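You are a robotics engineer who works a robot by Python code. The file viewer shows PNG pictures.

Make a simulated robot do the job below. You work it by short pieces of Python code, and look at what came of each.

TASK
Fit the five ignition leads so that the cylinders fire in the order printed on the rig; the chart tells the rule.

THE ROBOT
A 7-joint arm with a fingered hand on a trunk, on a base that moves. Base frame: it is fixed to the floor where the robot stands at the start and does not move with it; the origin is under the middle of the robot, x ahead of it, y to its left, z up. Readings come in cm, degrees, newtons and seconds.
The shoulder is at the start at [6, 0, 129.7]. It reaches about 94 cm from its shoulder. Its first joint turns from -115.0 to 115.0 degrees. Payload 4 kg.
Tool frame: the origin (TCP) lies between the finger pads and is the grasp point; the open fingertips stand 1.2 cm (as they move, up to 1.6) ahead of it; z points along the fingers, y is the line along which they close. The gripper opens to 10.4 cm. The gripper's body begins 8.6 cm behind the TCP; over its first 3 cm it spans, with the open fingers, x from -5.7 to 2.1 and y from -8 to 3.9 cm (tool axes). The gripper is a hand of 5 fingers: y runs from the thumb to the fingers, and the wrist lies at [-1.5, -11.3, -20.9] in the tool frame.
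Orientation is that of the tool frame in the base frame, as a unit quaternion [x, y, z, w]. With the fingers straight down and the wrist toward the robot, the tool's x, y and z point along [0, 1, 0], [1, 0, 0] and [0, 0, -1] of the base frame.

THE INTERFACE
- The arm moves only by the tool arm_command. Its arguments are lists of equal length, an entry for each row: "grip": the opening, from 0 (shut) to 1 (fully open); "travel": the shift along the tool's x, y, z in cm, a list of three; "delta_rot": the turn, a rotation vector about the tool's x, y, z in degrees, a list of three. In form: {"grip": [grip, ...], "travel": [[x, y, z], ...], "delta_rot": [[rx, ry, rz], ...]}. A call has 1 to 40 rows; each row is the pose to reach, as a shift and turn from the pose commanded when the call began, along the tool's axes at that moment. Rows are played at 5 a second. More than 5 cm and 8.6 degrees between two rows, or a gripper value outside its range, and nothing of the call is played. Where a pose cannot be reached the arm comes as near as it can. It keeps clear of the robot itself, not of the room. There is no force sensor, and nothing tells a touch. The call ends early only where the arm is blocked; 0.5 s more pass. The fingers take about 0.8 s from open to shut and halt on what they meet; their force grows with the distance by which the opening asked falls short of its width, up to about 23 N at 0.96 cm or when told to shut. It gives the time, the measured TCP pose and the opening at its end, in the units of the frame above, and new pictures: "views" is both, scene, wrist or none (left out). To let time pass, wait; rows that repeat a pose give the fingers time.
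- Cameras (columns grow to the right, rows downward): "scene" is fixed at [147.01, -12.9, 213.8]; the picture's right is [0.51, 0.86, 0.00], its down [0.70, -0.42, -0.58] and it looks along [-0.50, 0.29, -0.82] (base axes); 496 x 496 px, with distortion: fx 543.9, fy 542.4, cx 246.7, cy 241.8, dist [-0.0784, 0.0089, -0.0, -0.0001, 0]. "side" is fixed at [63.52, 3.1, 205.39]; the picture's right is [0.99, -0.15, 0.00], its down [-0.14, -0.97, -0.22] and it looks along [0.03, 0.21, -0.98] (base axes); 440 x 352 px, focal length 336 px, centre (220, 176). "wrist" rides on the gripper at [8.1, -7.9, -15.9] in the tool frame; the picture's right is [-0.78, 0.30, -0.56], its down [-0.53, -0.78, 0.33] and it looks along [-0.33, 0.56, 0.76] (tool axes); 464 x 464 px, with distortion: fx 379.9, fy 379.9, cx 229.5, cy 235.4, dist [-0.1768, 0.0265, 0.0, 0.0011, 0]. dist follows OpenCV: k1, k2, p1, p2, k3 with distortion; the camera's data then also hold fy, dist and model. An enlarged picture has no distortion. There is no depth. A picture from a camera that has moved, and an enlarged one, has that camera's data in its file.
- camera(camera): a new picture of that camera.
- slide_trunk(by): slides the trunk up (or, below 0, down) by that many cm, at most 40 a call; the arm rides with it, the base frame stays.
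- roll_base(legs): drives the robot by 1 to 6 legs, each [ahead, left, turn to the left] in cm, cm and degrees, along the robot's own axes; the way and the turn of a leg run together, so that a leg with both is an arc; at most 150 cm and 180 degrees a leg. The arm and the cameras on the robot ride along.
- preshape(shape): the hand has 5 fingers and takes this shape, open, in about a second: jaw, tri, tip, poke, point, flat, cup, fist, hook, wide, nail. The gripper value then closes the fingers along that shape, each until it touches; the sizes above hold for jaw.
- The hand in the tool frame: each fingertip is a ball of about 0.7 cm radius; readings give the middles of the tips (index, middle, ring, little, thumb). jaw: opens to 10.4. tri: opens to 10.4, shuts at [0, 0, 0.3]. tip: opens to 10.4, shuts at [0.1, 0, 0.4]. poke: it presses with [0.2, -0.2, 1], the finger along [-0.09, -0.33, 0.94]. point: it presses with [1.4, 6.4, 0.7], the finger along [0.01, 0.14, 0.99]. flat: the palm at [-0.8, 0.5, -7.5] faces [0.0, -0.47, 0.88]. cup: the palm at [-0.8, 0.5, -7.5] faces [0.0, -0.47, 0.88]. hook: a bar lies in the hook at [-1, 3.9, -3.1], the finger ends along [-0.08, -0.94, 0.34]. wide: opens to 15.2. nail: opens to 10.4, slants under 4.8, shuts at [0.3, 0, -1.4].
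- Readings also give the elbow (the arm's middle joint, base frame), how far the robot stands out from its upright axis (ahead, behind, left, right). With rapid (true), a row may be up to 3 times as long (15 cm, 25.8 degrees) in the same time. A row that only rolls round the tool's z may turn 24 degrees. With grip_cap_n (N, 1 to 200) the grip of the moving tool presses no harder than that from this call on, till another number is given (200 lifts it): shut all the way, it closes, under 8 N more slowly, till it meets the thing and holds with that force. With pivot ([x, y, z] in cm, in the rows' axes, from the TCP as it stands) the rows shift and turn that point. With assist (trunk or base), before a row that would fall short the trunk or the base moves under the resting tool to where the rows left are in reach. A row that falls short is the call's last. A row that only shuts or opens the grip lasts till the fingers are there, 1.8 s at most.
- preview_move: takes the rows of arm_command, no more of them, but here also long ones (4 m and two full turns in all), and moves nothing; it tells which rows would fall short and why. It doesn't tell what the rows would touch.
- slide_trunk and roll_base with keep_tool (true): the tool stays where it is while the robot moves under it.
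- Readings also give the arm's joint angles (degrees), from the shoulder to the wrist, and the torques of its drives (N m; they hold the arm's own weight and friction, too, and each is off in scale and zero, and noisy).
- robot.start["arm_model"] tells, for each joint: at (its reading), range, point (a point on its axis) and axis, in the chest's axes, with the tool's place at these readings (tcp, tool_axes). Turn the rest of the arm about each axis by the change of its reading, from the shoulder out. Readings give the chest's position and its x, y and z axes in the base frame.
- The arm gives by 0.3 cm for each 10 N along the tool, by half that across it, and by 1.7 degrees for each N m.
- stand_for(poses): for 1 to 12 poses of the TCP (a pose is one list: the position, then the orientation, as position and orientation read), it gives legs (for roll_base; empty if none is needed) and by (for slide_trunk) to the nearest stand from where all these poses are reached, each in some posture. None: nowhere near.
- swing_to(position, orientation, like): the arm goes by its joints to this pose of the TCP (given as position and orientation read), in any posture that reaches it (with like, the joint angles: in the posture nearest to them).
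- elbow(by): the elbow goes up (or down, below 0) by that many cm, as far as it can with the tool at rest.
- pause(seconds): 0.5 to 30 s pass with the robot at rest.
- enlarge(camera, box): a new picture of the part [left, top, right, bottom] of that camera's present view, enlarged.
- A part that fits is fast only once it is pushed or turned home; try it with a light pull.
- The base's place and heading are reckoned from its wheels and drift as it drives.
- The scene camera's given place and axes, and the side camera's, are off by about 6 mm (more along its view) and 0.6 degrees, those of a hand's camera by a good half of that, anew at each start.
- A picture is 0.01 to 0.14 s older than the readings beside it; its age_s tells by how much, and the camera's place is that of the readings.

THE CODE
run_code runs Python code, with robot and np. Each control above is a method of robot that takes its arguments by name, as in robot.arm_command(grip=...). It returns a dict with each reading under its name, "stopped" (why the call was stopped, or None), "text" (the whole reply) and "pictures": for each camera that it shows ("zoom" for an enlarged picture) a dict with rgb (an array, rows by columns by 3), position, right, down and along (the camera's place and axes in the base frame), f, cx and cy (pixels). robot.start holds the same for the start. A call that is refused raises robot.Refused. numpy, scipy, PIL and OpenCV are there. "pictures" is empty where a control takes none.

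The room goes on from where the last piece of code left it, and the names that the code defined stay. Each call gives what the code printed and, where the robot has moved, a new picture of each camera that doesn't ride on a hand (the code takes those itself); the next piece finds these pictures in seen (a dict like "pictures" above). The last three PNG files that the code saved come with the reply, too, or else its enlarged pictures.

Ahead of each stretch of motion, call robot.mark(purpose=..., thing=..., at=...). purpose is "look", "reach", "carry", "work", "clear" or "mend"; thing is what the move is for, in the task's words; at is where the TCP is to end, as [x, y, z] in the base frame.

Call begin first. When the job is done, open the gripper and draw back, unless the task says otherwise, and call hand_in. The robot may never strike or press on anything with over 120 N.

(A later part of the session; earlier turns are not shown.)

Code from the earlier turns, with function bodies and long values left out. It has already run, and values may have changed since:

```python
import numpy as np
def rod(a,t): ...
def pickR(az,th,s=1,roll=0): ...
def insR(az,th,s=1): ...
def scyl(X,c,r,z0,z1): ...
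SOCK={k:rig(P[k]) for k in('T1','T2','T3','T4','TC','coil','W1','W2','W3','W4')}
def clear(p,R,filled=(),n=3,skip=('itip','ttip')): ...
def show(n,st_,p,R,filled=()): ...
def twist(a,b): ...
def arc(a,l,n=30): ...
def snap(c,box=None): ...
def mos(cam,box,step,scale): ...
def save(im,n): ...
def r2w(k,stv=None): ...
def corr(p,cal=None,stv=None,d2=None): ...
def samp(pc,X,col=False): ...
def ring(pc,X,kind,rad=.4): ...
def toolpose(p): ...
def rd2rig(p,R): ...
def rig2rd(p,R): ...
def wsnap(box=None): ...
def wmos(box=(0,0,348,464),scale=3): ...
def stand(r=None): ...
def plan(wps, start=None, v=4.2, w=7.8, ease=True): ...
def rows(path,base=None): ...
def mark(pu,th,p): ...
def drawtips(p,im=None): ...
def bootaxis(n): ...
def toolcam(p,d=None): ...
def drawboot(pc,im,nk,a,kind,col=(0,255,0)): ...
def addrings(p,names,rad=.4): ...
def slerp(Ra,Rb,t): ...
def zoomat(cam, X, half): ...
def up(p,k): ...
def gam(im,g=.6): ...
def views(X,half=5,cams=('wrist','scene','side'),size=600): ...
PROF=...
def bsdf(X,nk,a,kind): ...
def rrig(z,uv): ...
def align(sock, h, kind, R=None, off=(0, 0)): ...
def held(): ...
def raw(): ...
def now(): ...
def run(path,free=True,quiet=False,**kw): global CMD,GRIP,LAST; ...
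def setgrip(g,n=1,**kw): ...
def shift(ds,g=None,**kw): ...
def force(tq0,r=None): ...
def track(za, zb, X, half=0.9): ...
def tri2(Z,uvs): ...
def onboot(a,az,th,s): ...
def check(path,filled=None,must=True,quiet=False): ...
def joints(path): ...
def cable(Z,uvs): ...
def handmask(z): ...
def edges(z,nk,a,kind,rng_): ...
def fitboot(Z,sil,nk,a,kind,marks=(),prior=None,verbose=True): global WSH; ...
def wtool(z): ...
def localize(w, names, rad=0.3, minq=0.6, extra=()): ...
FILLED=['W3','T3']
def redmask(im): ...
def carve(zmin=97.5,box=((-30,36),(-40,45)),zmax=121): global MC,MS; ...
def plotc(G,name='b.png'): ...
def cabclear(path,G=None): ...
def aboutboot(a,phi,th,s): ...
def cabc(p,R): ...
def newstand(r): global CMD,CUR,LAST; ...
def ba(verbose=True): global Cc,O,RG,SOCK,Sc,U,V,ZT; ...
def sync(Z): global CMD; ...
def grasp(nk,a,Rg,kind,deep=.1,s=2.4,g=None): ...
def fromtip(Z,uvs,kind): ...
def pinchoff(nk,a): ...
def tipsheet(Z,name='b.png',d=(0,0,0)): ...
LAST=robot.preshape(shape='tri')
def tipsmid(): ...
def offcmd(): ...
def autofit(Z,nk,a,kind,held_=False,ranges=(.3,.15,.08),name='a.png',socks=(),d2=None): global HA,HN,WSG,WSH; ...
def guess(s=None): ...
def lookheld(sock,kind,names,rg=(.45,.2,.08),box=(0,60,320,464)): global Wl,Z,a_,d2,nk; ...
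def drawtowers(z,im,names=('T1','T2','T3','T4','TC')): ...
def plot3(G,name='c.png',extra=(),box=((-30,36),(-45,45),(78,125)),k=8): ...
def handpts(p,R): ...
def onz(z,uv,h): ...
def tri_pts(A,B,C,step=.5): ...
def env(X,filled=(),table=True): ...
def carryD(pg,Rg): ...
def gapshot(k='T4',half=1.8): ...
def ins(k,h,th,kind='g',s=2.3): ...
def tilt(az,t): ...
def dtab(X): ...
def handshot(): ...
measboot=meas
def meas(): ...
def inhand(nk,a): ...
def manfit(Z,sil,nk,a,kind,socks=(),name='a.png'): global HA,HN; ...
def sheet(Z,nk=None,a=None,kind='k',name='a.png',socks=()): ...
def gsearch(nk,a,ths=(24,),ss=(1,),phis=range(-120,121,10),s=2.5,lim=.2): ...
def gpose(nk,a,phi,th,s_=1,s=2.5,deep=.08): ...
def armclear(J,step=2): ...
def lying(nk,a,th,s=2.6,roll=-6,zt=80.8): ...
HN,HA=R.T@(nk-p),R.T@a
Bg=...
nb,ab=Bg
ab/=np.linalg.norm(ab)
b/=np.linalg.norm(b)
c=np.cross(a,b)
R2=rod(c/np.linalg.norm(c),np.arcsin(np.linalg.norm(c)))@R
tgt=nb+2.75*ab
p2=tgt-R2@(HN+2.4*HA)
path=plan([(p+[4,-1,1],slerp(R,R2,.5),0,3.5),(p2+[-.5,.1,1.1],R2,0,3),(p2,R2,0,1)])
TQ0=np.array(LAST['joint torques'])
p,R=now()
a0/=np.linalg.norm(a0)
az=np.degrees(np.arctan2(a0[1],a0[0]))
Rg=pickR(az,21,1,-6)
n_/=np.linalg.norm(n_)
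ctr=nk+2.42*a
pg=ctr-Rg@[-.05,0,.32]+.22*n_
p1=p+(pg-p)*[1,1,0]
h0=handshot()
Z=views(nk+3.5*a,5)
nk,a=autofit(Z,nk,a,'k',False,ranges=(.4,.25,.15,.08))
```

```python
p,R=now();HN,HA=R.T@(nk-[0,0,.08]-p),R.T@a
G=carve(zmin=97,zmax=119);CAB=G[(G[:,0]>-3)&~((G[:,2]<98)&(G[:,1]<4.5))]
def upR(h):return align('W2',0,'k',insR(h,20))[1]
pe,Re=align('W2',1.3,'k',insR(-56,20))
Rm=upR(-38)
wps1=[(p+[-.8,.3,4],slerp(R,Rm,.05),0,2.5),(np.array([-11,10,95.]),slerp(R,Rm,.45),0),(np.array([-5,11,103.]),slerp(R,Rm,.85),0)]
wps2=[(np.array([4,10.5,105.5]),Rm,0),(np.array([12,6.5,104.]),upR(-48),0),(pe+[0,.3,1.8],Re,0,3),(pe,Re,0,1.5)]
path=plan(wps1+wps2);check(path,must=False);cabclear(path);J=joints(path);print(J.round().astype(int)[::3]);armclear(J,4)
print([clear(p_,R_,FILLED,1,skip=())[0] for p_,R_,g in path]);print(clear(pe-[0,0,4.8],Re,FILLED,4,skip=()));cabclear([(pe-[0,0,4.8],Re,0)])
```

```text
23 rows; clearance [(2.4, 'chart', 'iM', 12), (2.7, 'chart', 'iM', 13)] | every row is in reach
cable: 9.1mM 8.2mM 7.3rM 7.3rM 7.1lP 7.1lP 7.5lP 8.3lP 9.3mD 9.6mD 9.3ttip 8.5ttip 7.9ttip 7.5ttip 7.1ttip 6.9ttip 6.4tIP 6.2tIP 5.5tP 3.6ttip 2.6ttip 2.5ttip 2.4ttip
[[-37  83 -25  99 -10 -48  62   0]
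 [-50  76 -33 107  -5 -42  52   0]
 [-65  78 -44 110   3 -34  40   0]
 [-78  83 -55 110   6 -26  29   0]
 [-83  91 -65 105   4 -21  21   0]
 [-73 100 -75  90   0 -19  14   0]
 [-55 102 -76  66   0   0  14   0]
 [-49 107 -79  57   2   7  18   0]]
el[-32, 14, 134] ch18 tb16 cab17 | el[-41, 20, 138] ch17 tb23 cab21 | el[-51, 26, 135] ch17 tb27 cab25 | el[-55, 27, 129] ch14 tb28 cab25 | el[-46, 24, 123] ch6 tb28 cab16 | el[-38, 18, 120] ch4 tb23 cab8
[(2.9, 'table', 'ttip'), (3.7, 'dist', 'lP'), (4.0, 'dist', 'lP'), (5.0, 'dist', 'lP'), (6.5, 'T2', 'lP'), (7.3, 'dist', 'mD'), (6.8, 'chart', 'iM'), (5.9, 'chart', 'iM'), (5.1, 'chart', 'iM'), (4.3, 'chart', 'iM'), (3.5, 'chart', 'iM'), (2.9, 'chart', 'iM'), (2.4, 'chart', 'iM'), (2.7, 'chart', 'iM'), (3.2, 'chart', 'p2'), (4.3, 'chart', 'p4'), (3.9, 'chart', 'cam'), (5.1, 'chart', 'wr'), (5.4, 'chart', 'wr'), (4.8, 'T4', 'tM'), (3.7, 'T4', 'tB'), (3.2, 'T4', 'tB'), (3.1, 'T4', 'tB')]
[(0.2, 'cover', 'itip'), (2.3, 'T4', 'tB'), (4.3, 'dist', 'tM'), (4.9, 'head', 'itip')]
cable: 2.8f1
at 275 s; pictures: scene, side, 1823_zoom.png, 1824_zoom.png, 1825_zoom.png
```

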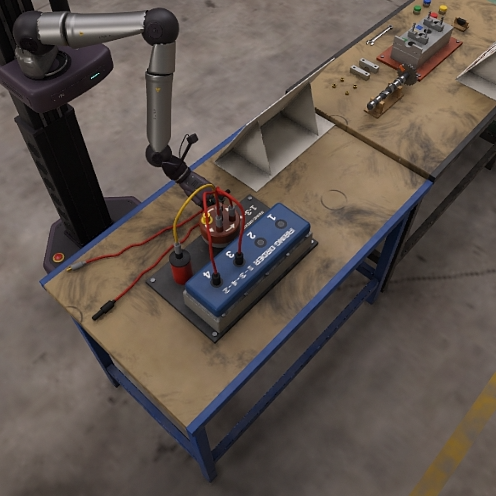

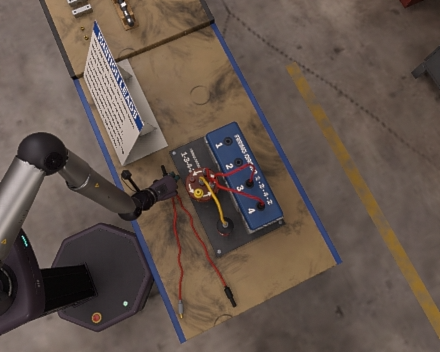

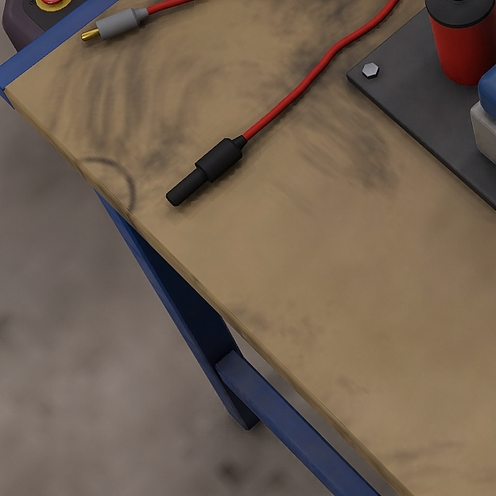

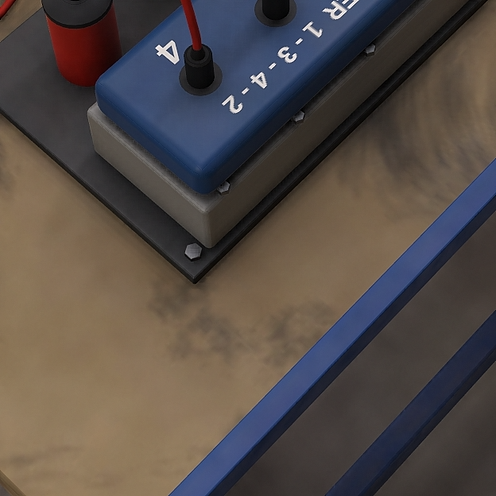

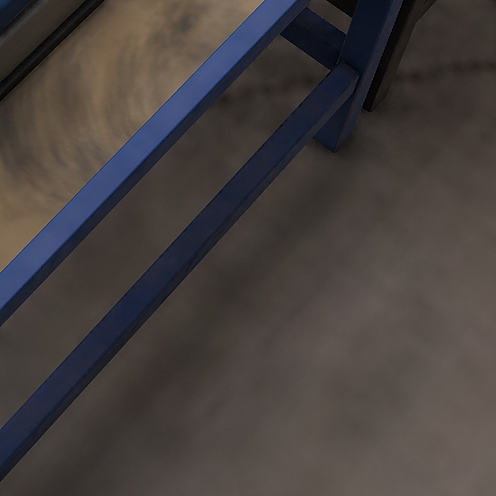

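```python
print(now())
for w in wps1: print(np.round(w[0],2), w[2:] if len(w)>2 else '')
for w in wps2: print(np.round(w[0],2), w[2:] if len(w)>2 else '')
print(pe, HN, HA)
```

```text
(array([-10.7389533 ,   8.96213198,  82.9461346 ]), array([[-0.00949654,  0.99407621,  0.10826958],
       [ 0.93428339, -0.02977058,  0.35528616],
       [ 0.35640477,  0.10452846, -0.92846618]]))
[-11.54   9.26  86.95] (0, 2.5)
[-11.  10.  95.] (0,)
[ -5.  11. 103.] (0,)
[  4.   10.5 105.5] (0,)
[ 12.    6.5 104. ] (0,)
[ 14.5    1.84 100.96] (0, 3)
[14.5   1.54 99.16] (0, 1.5)
[14.49996178  1.54085357 99.16073956] [-2.23990623 -0.31540218 -0.51351497] [0.94556756 0.06278301 0.3193122 ]
at 275 s; pictures: none, as the robot has not moved
```

```python
mark('carry','ignition lead 2, black boot to well 2',pe)
path=plan(wps1,v=3.4)
check(path)
run(path)
h1=handshot()
save(np.hstack([h0,h1]),'a.png')
```

```text
15 rows; clearance [(2.4, 'chart', 'iM', 14), (2.5, 'chart', 'iM', 13)] | every row is in reach
t 278.7 at [ -5.06  10.92 103.04] err [-0.06 -0.08  0.04] [ 0.09 -0.16 -0.11] w 1.33 tips [0.9, 1.3, 0.45] [0.28, -1.76, 0.33] q [-82, 92, -66, 104, 4, -20, 18] tq [-1.91, -16.45, -9.08, 1.63, 0.44, -0.03, 0.04]
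at 279 s; pictures: scene, side, a.png
```

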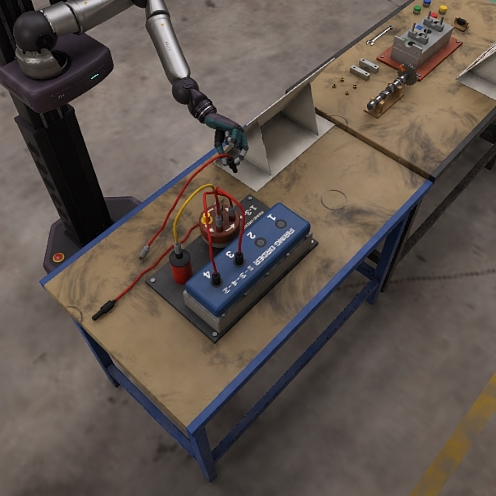

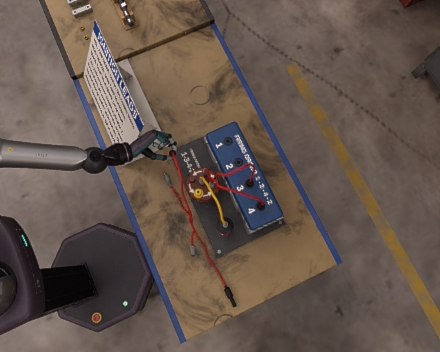

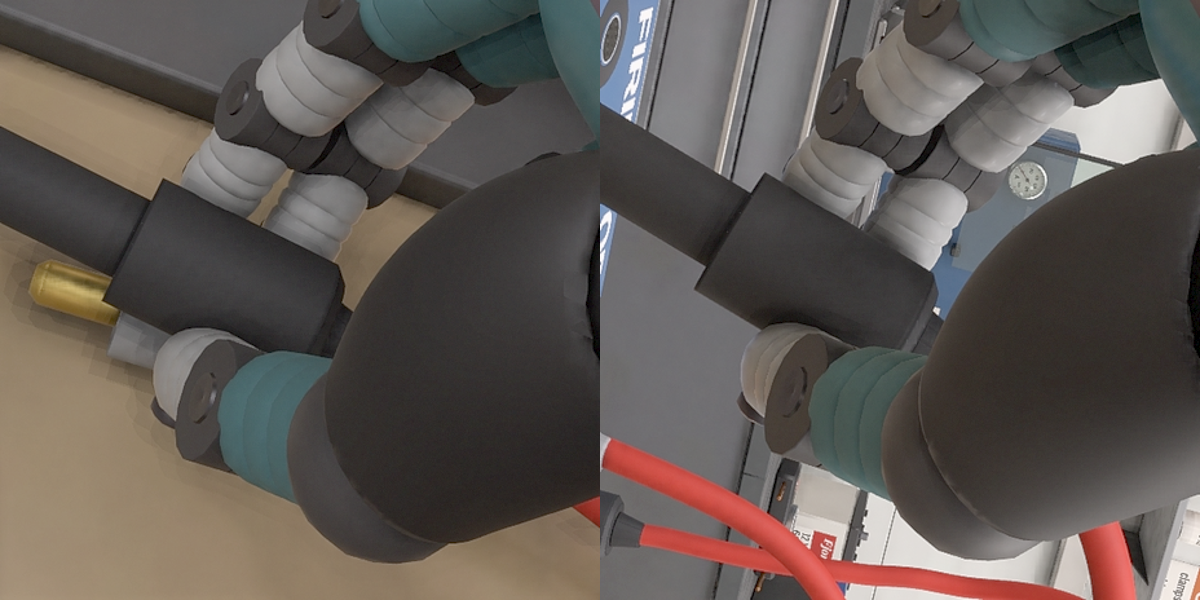

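```python
Z=views(np.array([-6,-8,90.]),30,cams=('scene','side'),size=800)
save(np.hstack([gam(z['rgb']) for z in Z.values()]),'a.png')
h2=handshot();save(np.hstack([h1,h2]),'b.png')
```

```text
at 279 s; pictures: a.png, b.png
```

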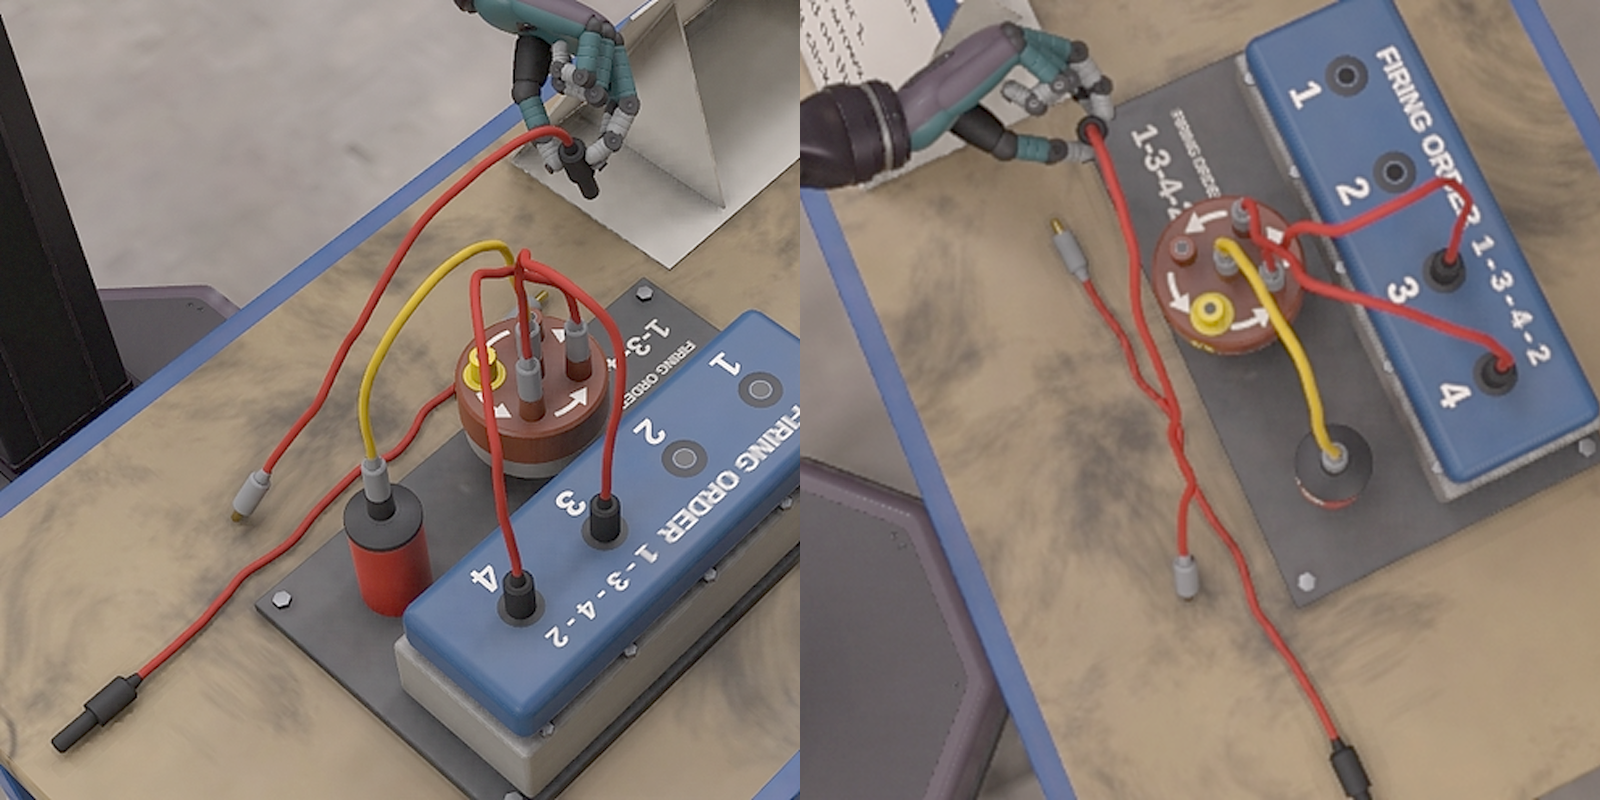

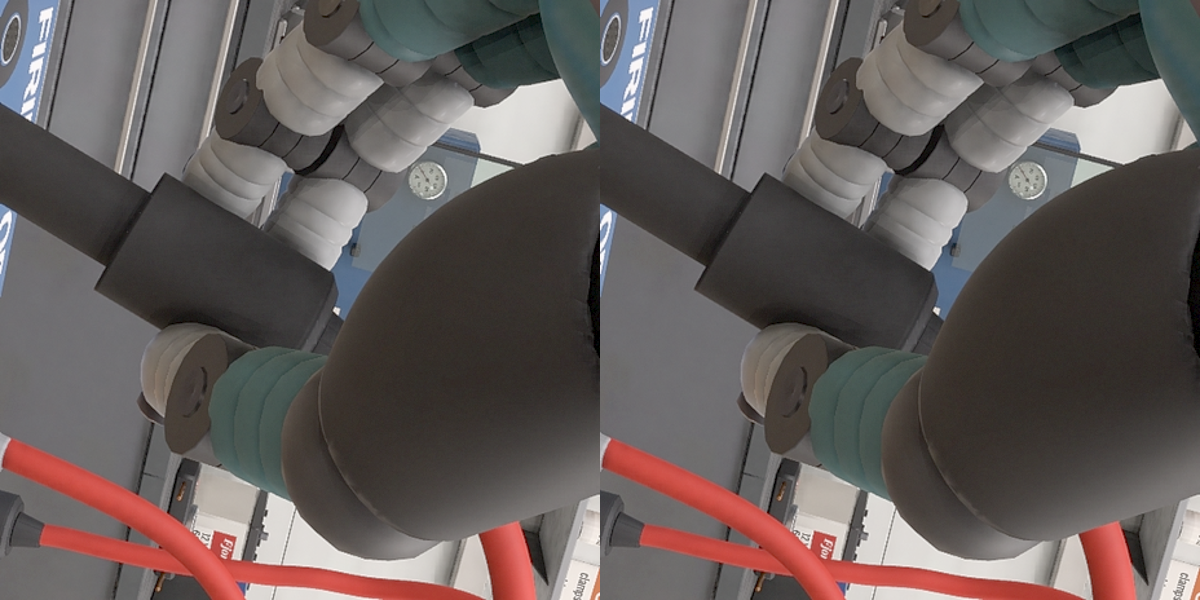

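```python
nk,a=held()
Z=views(nk+3.5*a,5)
HN0,HA0=HN.copy(),HA.copy()
nk,a=autofit(Z,nk,a,'black',held_=True)
inhand(nk,a)
print(HN,HA,PROF['black'])
```

```text
Traceback (most recent call last):
  File "code159", line 5, in <module>
    nk,a=autofit(Z,nk,a,'black',held_=True)
         ~~~~~~~^^^^^^^^^^^^^^^^^^^^^^^^^^^
  File "code70", line 18, in autofit
    sil={c:edges(z,nk,a,kind,rg) for c,z in Z2.items()};nk,a=fitboot(Z,sil,nk,a,kind,prior=prior,verbose=False)
           ~~~~~^^^^^^^^^^^^^^^^
  File "code38", line 19, in edges
    circ=[proj(pc,unrig(nk+a*s+r_*(e1*np.cos(t)+e2*np.sin(t)))) for s,r_ in PROF[kind]]
                                                                            ~~~~^^^^^^
KeyError: 'black'
at 279 s; pictures: 1837_zoom.png, 1838_zoom.png, 1839_zoom.png
```

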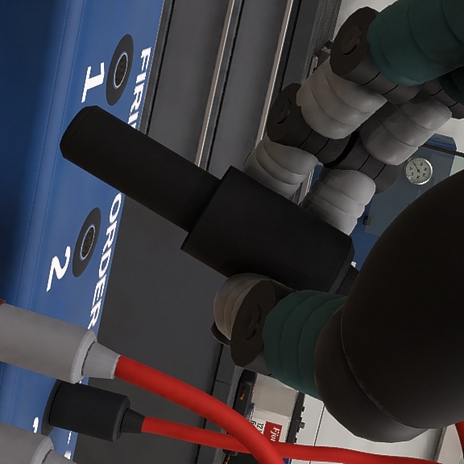

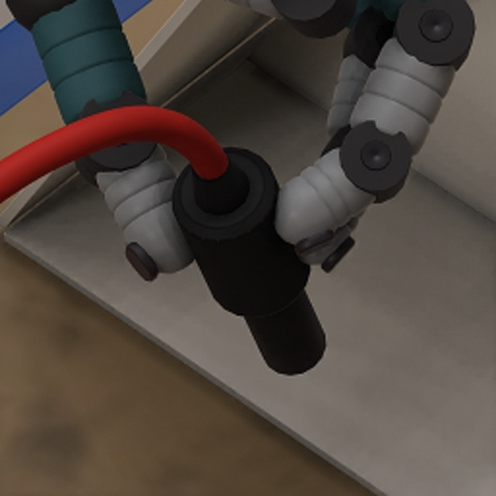

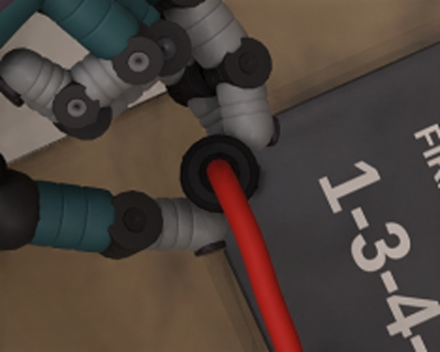

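```python
print(PROF)
KB=[k for k in PROF if k.lower().startswith('b')][0];KG=[k for k in PROF if k.lower().startswith('g')][0]
nk,a=held()
nk,a=autofit(Z,nk,a,KB,held_=True)
inhand(nk,a)
print(HN,HA)
```

```text
{'k': array([[0.  , 0.  ],
       [0.  , 0.38],
       [0.95, 0.58],
       [0.95, 0.88],
       [1.2 , 1.1 ],
       [4.45, 1.1 ],
       [4.45, 0.69],
       [7.55, 0.69],
       [7.65, 0.58],
       [7.65, 0.  ]]), 'g': array([[0.  , 0.  ],
       [0.  , 0.39],
       [0.95, 0.56],
       [0.95, 0.72],
       [1.13, 0.9 ],
       [4.35, 0.9 ],
       [4.35, 0.4 ],
       [5.6 , 0.4 ],
       [5.8 , 0.34],
       [5.95, 0.18],
       [6.  , 0.  ]])}
Traceback (most recent call last):
  File "code160", line 3, in <module>
    KB=[k for k in PROF if k.lower().startswith('b')][0];KG=[k for k in PROF if k.lower().startswith('g')][0]
       ~~~~~~~~~~~~~~~~~~~~~~~~~~~~~~~~~~~~~~~~~~~~~~^^^
IndexError: list index out of range
at 279 s; pictures: none, as the robot has not moved
```

```python
nk,a=held()
nk,a=autofit(Z,nk,a,'k',held_=True)
inhand(nk,a)
print(HN,HA)
```

```text
{'wrist': (51, 0.05), 'scene': (33, 0.08), 'side': (16, 0.13)} neck [ -4.93   9.88 105.04] tip [-5.1  12.2  97.75] axis [-0.022  0.303 -0.953] wshift [ 0.02 -0.07  0.04]
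pinch s 2.38 off [-0.01  0.05 -0.01] axis in tool [0.941 0.145 0.304] tipline 0.094
i s 3.44 dist 1.43 beyond -0.18 | m s 1.87 dist 1.50 beyond 0.26 | t s 2.37 dist 1.52 beyond -0.10 | theta 17.8 lat 8.5
[-2.18952555 -0.60788621 -0.36401856] [0.94086664 0.14728875 0.30508357]
at 279 s; pictures: a.png
```

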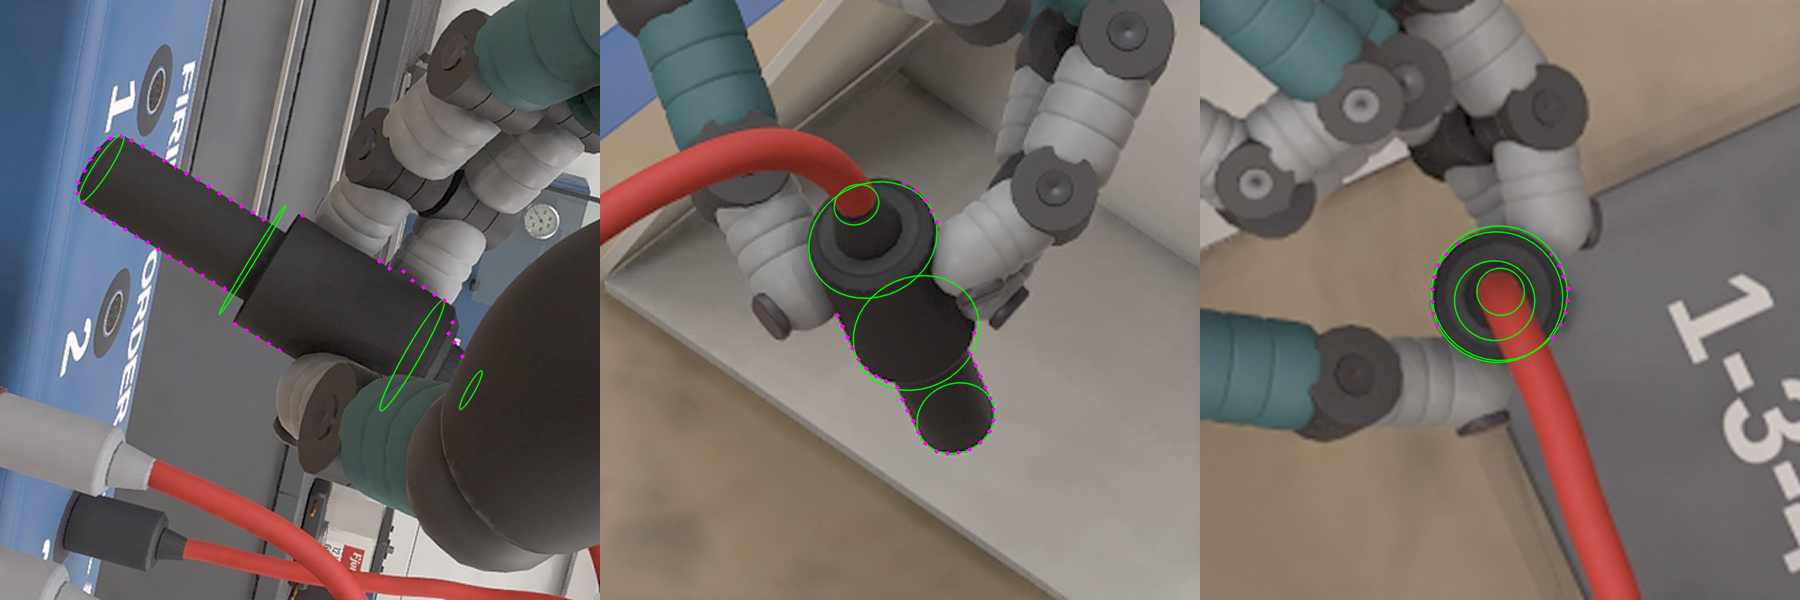

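```python
pe,Re2=align('W2',1.2,'k',Re)
print(pe,Re2.round(3))
wps2n=[wps2[0],(wps2[1][0],slerp(wps2[1][1],Re2,.3),0),(pe+[0,.3,1.8],Re2,0,2.6),(pe,Re2,0,1.5)]
mark('carry','ignition lead 2, black boot to well 2',pe)
path=plan(wps2n,v=3.0,w=6.5)
check(path)
pb,Rb=align('W2',-3.9,'k',Re2)
print(clear(pb,Rb,FILLED,4))
print([np.round(armclear(j),1) if False else '' for j in []])
```

```text
[14.53374776  1.68249235 99.10185329] [[-0.288  0.821  0.493]
 [ 0.178  0.551 -0.815]
 [-0.941 -0.147 -0.305]]
12 rows; clearance [(2.7, 'chart', 'iM', 0), (3.0, 'chart', 'p2', 1)] | every row is in reach
[(-0.2, 'cover', 'iDIP'), (2.7, 'T4', 'tB'), (4.4, 'dist', 'tM'), (4.5, 'head', 'iDIP')]
[]
at 279 s; pictures: scene, side
```

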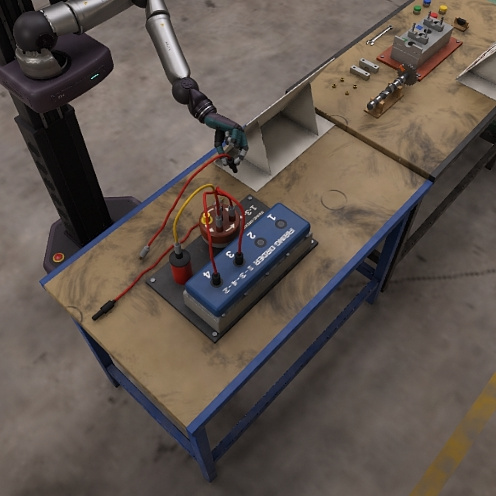

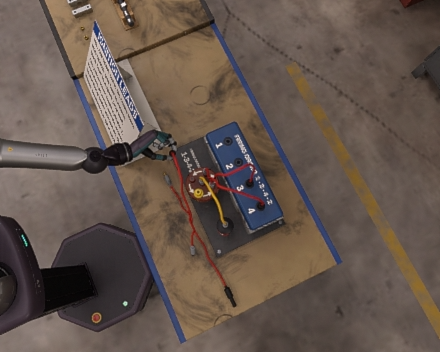

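```python
run(path)
h2=handshot()
nk,a=held()
Z=views(nk+5*a,5)
save(np.hstack([h1,h2]),'b.png')
nk,a=autofit(Z,nk,a,'k',held_=True,socks=('W2',))
inhand(nk,a)
```

```text
t 281.5 at [14.51  1.68 99.23] err [-0.02 -0.    0.13] [-0.06 -0.13  0.12] w 1.31 tips [0.9, 1.3, 0.45] [0.12, -1.72, 0.27] q [-48, 104, -75, 56, -2, 9, 12] tq [-0.78, -22.3, -7.36, 1.36, -0.21, 0.29, 0.06]
{'wrist': (56, 0.06), 'scene': (39, 0.12), 'side': (28, 0.1)} neck [ 14.59   1.53 101.4 ] tip [14.59  0.77 93.78] axis [-0.    -0.099 -0.995] wshift [ 0.   -0.05  0.05]
tip - W2 [ 0.11 -0.48  1.27]
pinch s 2.32 off [ 0.01  0.08 -0.03] axis in tool [0.92  0.09  0.382] tipline 0.077
i s 3.35 dist 1.39 beyond -0.28 | m s 1.70 dist 1.54 beyond 0.40 | t s 2.29 dist 1.58 beyond -0.14 | theta 22.6 lat 5.2
at 281 s; pictures: scene, side, b.png, a.png
```

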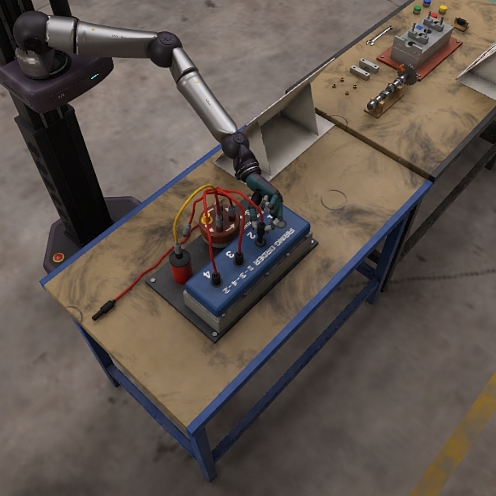

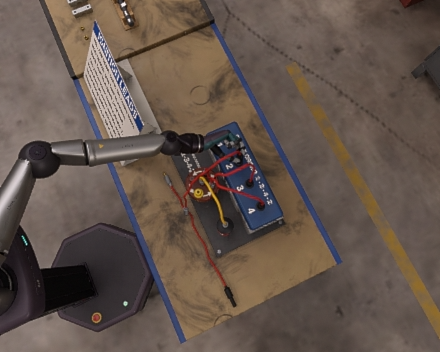

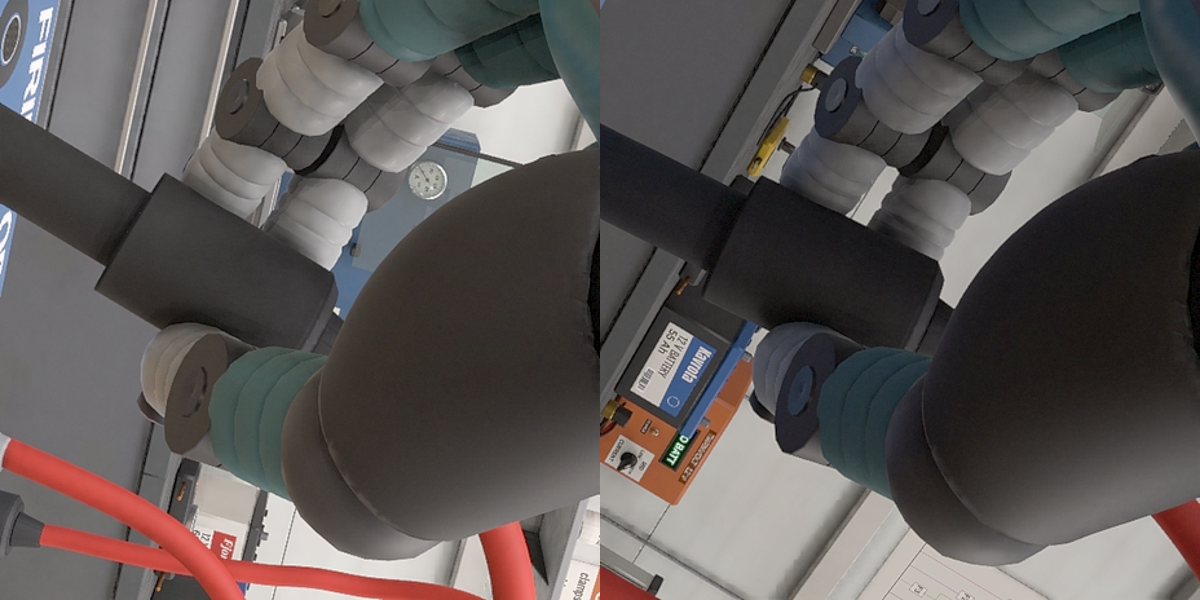

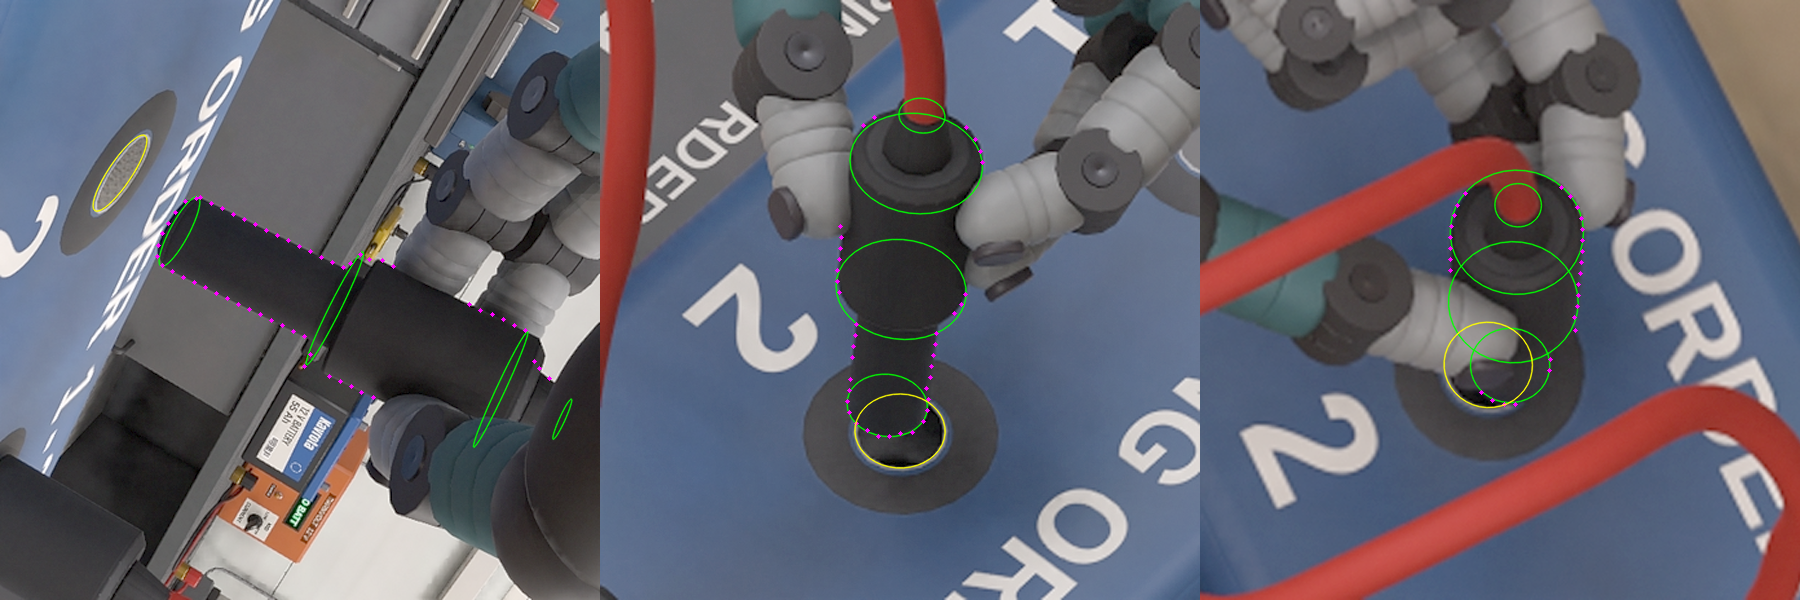

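```python
nk,a=held()
Z=views(nk+5*a,5)
nk,a=autofit(Z,nk,a,'k',held_=True,socks=('W2',))
TQ0=np.array(LAST['joint torques'])
p1,R1=align('W2',.7,'k');p2,_=align('W2',.15,'k');p3,_=align('W2',-.6,'k')
print(clear(align('W2',-3.6,'k')[0],R1,FILLED,3))
mark('carry','ignition lead 2, black boot into well 2',p3)
path=[(p1,R1,0),(p1*.6+p2*.4,R1,0),(p2,R1,0),((p2+p3)/2,R1,0),(p3,R1,0)]
check(path)
run(path,free=False)
print(force(TQ0))
nk,a=held()
Z=views(nk+5*a,5)
HNs,HAs=HN.copy(),HA.copy()
nk,a=autofit(Z,nk,a,'k',held_=True,socks=('W2',));inhand(nk,a)
```

```text
{'wrist': (57, 0.1), 'scene': (40, 0.11), 'side': (28, 0.11)} neck [ 14.59   1.55 101.4 ] tip [14.59  0.78 93.79] axis [ 0.    -0.101 -0.995] wshift [ 0.01 -0.05  0.05]
tip - W2 [ 0.11 -0.48  1.28]
pinch s 2.33 off [ 0.01  0.08 -0.05] axis in tool [0.919 0.09  0.384] tipline 0.077
[(0.4, 'cover', 'iDIP'), (2.4, 'T4', 'f1'), (4.6, 'dist', 'tP')]
5 rows; clearance [(2.8, 'T4', 'tB', 4), (2.9, 'T4', 'tB', 3)] | every row is in reach
t 282.9 at [14.43  1.71 97.37] err [0.01 0.09 0.05] [-0.05 -0.08  0.18] w 1.32 tips [1.01, 1.28, 0.36] [0.13, -1.72, 0.35] q [-47, 104, -73, 56, 1, 6, 14] tq [-1.43, -21.76, -7.5, 0.99, -0.1, 0.12, 0.16]
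[ 0.1 -0.8  0.4]
{'wrist': (54, 0.08), 'scene': (45, 0.26), 'side': (21, 0.11)} neck [14.45  1.31 99.88] tip [14.51  1.22 92.23] axis [ 0.009 -0.011 -1.   ] wshift [-0.08 -0.26  0.03]
tip - W2 [ 0.03 -0.03 -0.28]
pinch s 2.68 off [ 0.02  0.06 -0.06] axis in tool [0.913 0.091 0.397] tipline 0.076
i s 3.73 dist 1.38 beyond -0.38 | m s 2.03 dist 1.55 beyond 0.45 | t s 2.65 dist 1.58 beyond -0.04 | theta 23.5 lat 5.3
at 283 s; pictures: scene, side, a.png
```

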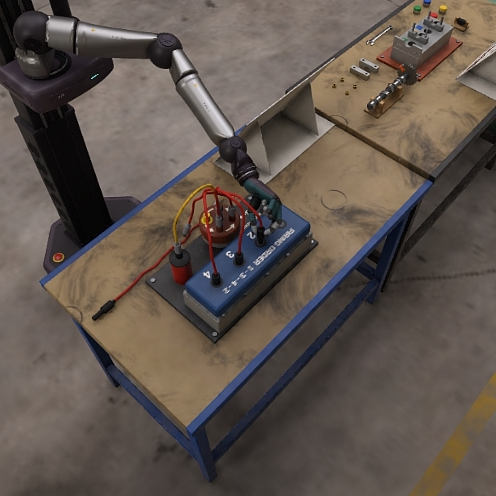

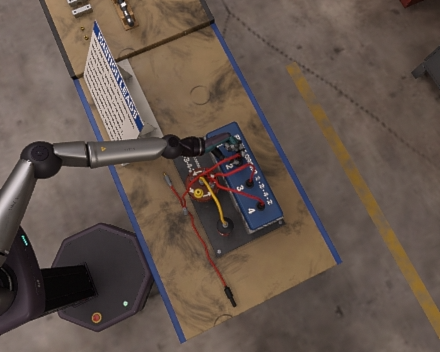

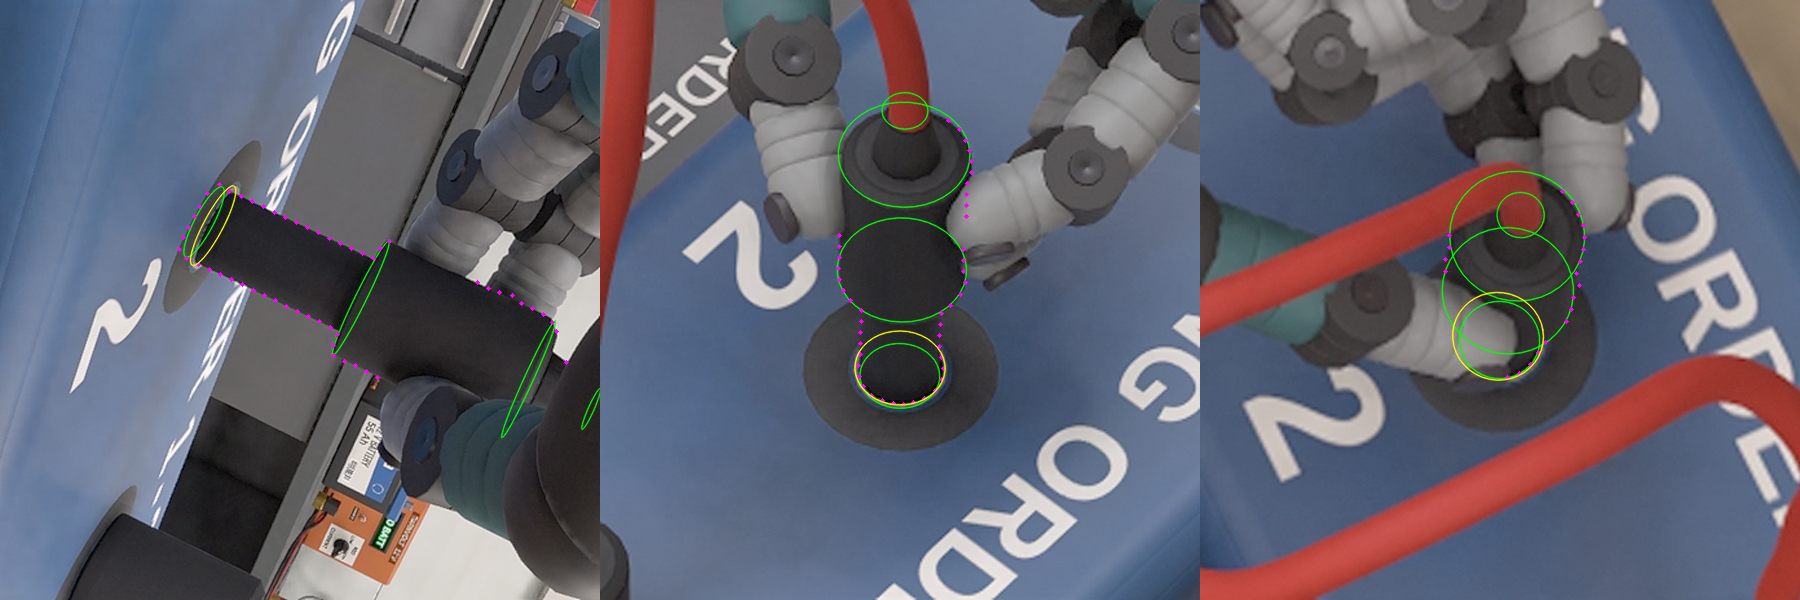

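```python
HN,HA=HNs,HAs
p,R=now()
mark('work','ignition lead 2, press the black boot home in well 2',p+[0,0,-3.8])
shift([[0,0,-d] for d in (.6,1.4,2.1,2.7,3.1,3.5,3.8)])
print(force(TQ0))
g0=gapshot('W2',2.5);hh=handshot()
Z=views(SOCK['W2']+[0,0,1.5],4)
save(np.hstack([g0,gam(Z['scene']['rgb']),hh]),'a.png')
```

```text
t 285.3 at [14.49  1.67 94.3 ] err [0.07 0.05 0.78] [-0.13 -0.58  0.25] w 1.22 tips [0.93, 1.25, 0.39] [-0.09, -1.78, 0.23] q [-46, 108, -75, 51, -8, 8, 26] tq [-1.04, -12.36, 0.68, 0.99, 0.56, -0.48, 0.43]
[ 4.3  0.3 15. ]
at 285 s; pictures: scene, side, a.png
```

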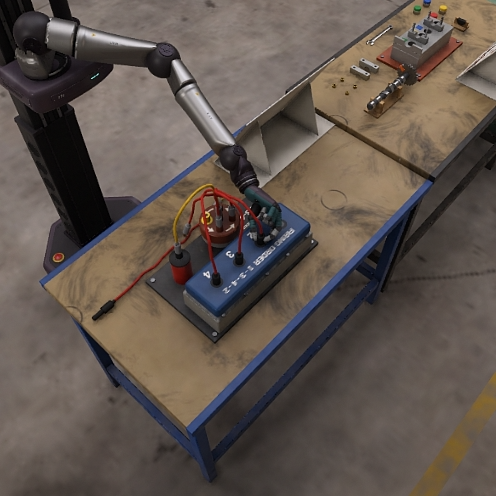

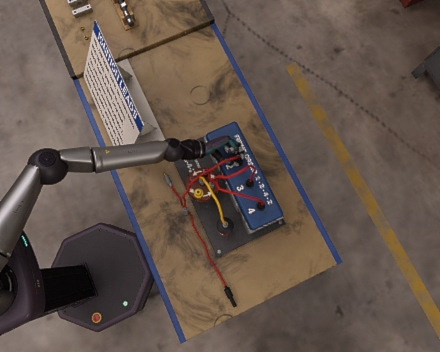

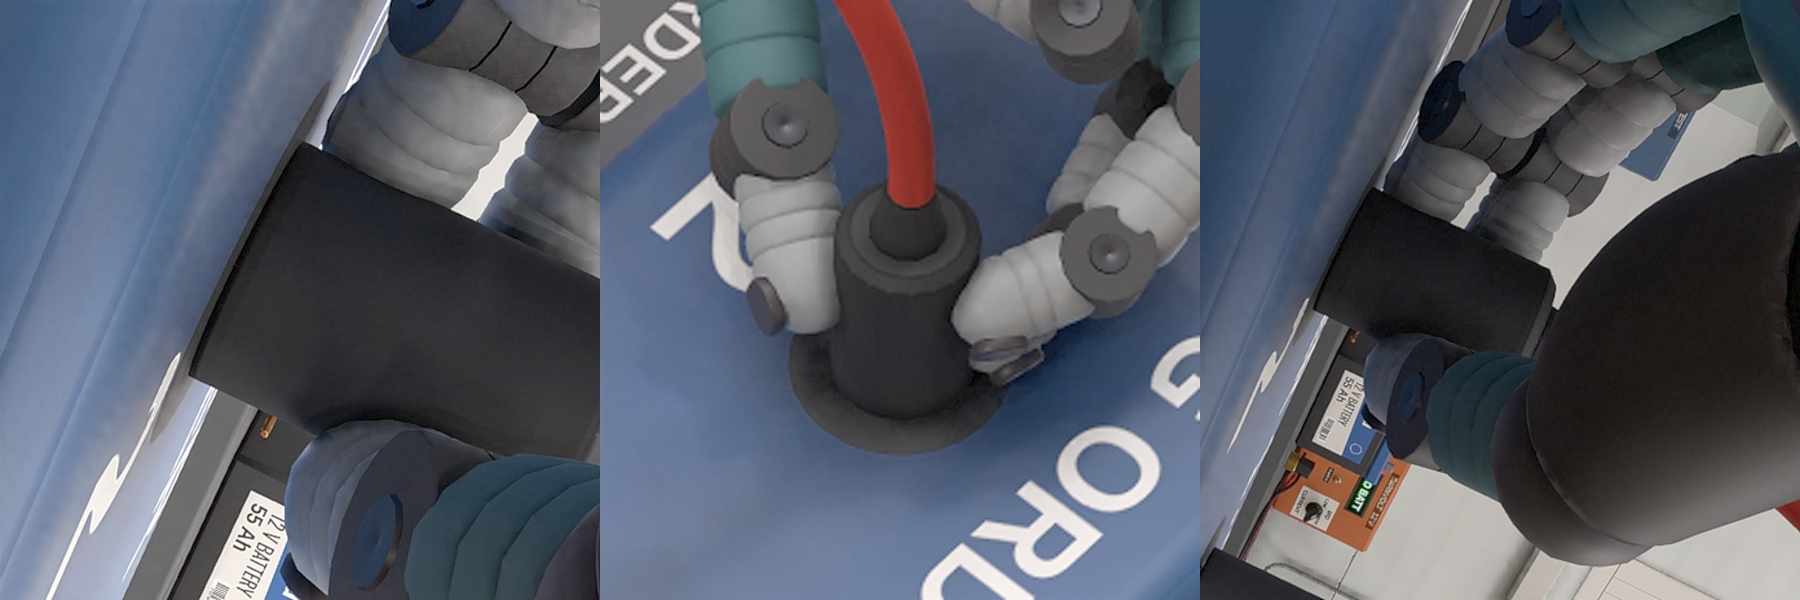

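```python
p,R=now();print(p)
mark('work','ignition lead 2, light pull on the black boot in well 2',p+[0,0,1.3])
shift([[0,0,d] for d in (.5,1.0,1.35)])
print(force(TQ0))
g1=gapshot('W2',2.5);hh=handshot()
Z=views(SOCK['W2']+[0,0,1.5],4)
save(np.hstack([g1,gam(Z['scene']['rgb']),hh]),'a.png')
Z=views(np.array([0,-3,95.]),22,cams=('scene','side'),size=800)
save(np.hstack([gam(z['rgb']) for z in Z.values()]),'b.png')
```

```text
[14.41962054  1.61760291 93.52299688]
t 286.2 at [14.53  1.59 94.55] err [ 0.11 -0.02 -0.32] [0.12 0.05 0.21] w 1.13 tips [0.89, 1.22, 0.43] [0.2, -1.65, 0.33] q [-46, 107, -74, 53, -8, 7, 25] tq [-1.08, -27.4, -10.23, 2.81, -0.74, 1.33, -0.2]
[ 5.3  0.2 -9.6]
at 286 s; pictures: scene, side, a.png, b.png
```

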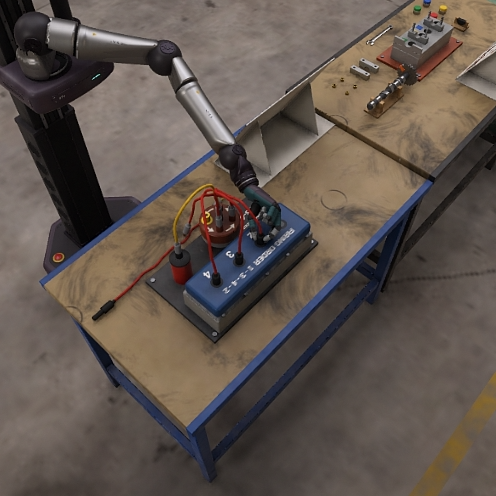

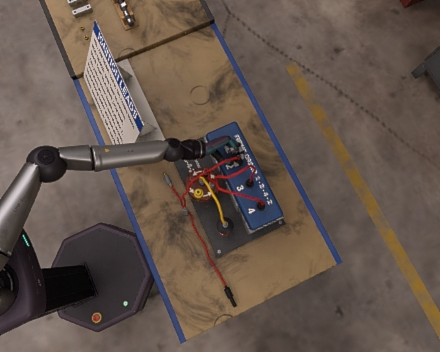

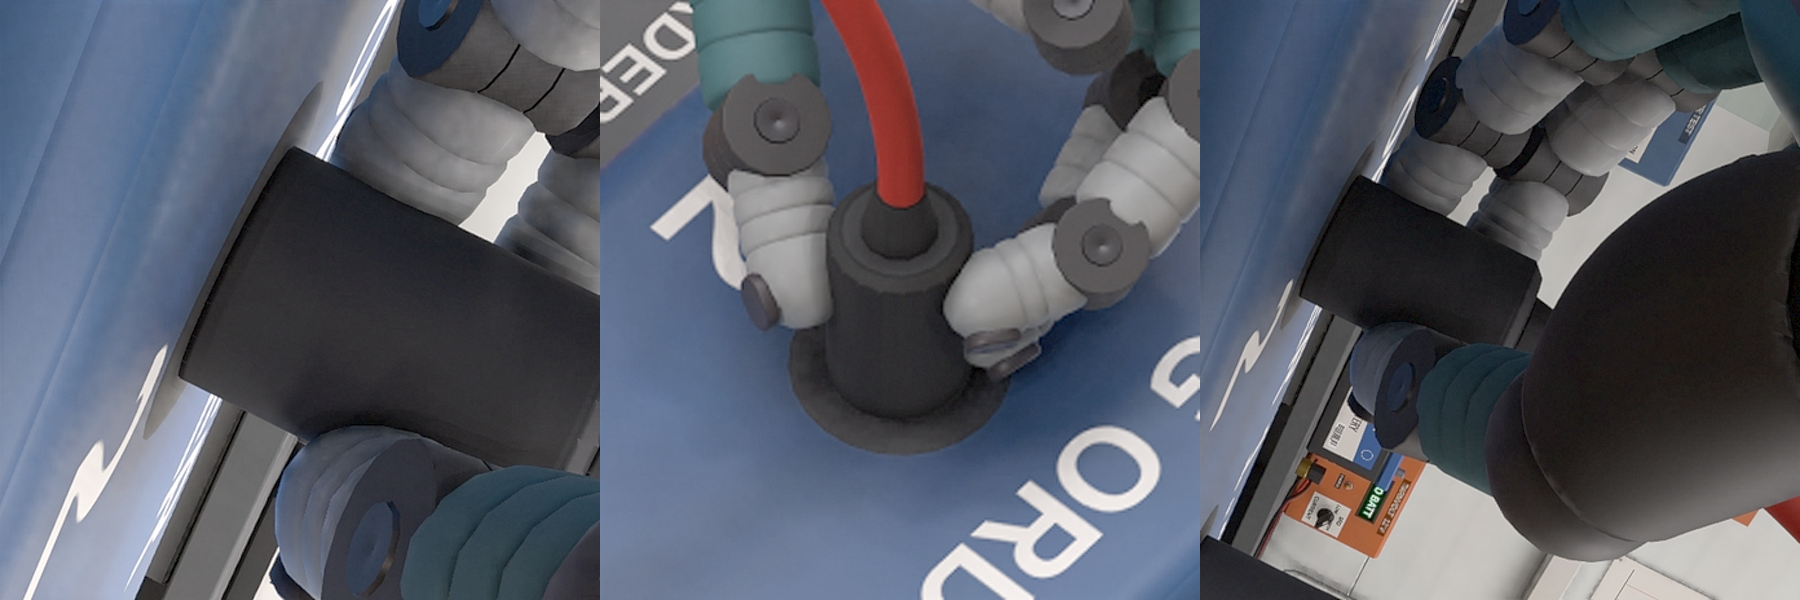

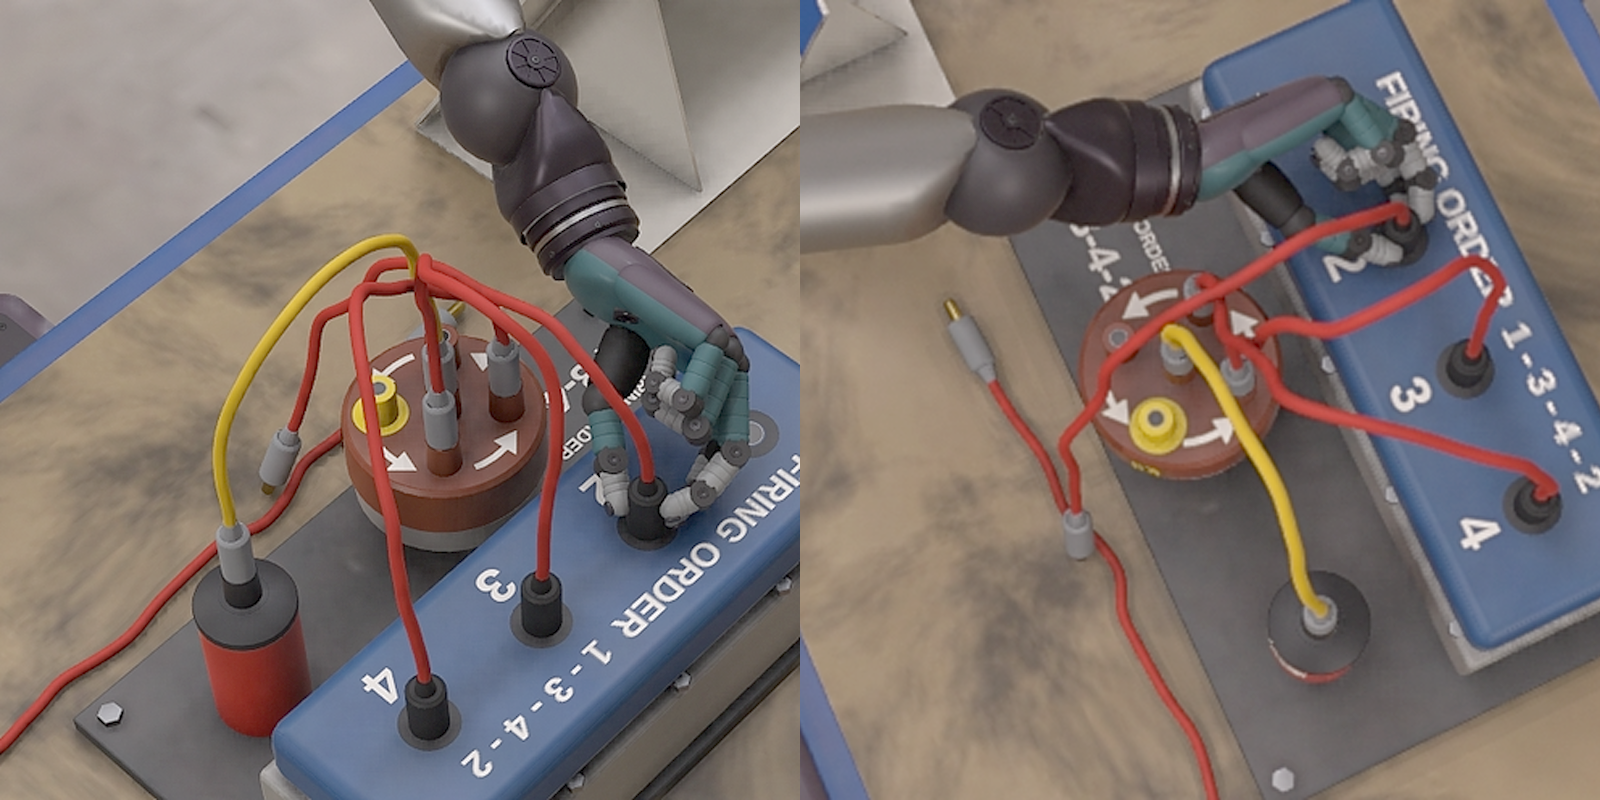

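```python
FILLED.append('W2')
X=tri2(Z['scene'],(288,432),Z['side'],(1076-800,512)) if False else None
```

```text
(Z, uvs)
at 286 s; pictures: none, as the robot has not moved
```

```python
nk,a=measboot(Z,{'scene':(293,428),'side':(276,512)},{'scene':(268,494),'side':(282,562)},'g','a.png',cams=('scene','side'))
Ag=(nk.copy(),a.copy())
CAB=carve(zmin=94)
print(len(CAB))
```

```text
{'scene': (43, 0.06), 'side': (29, 0.09)} neck [-8.95 -4.13 85.56] tip [-10.01  -6.05  79.97] axis [-0.177 -0.319 -0.931] wshift [0. 0. 0.]
1617
at 286 s; pictures: a.png
```

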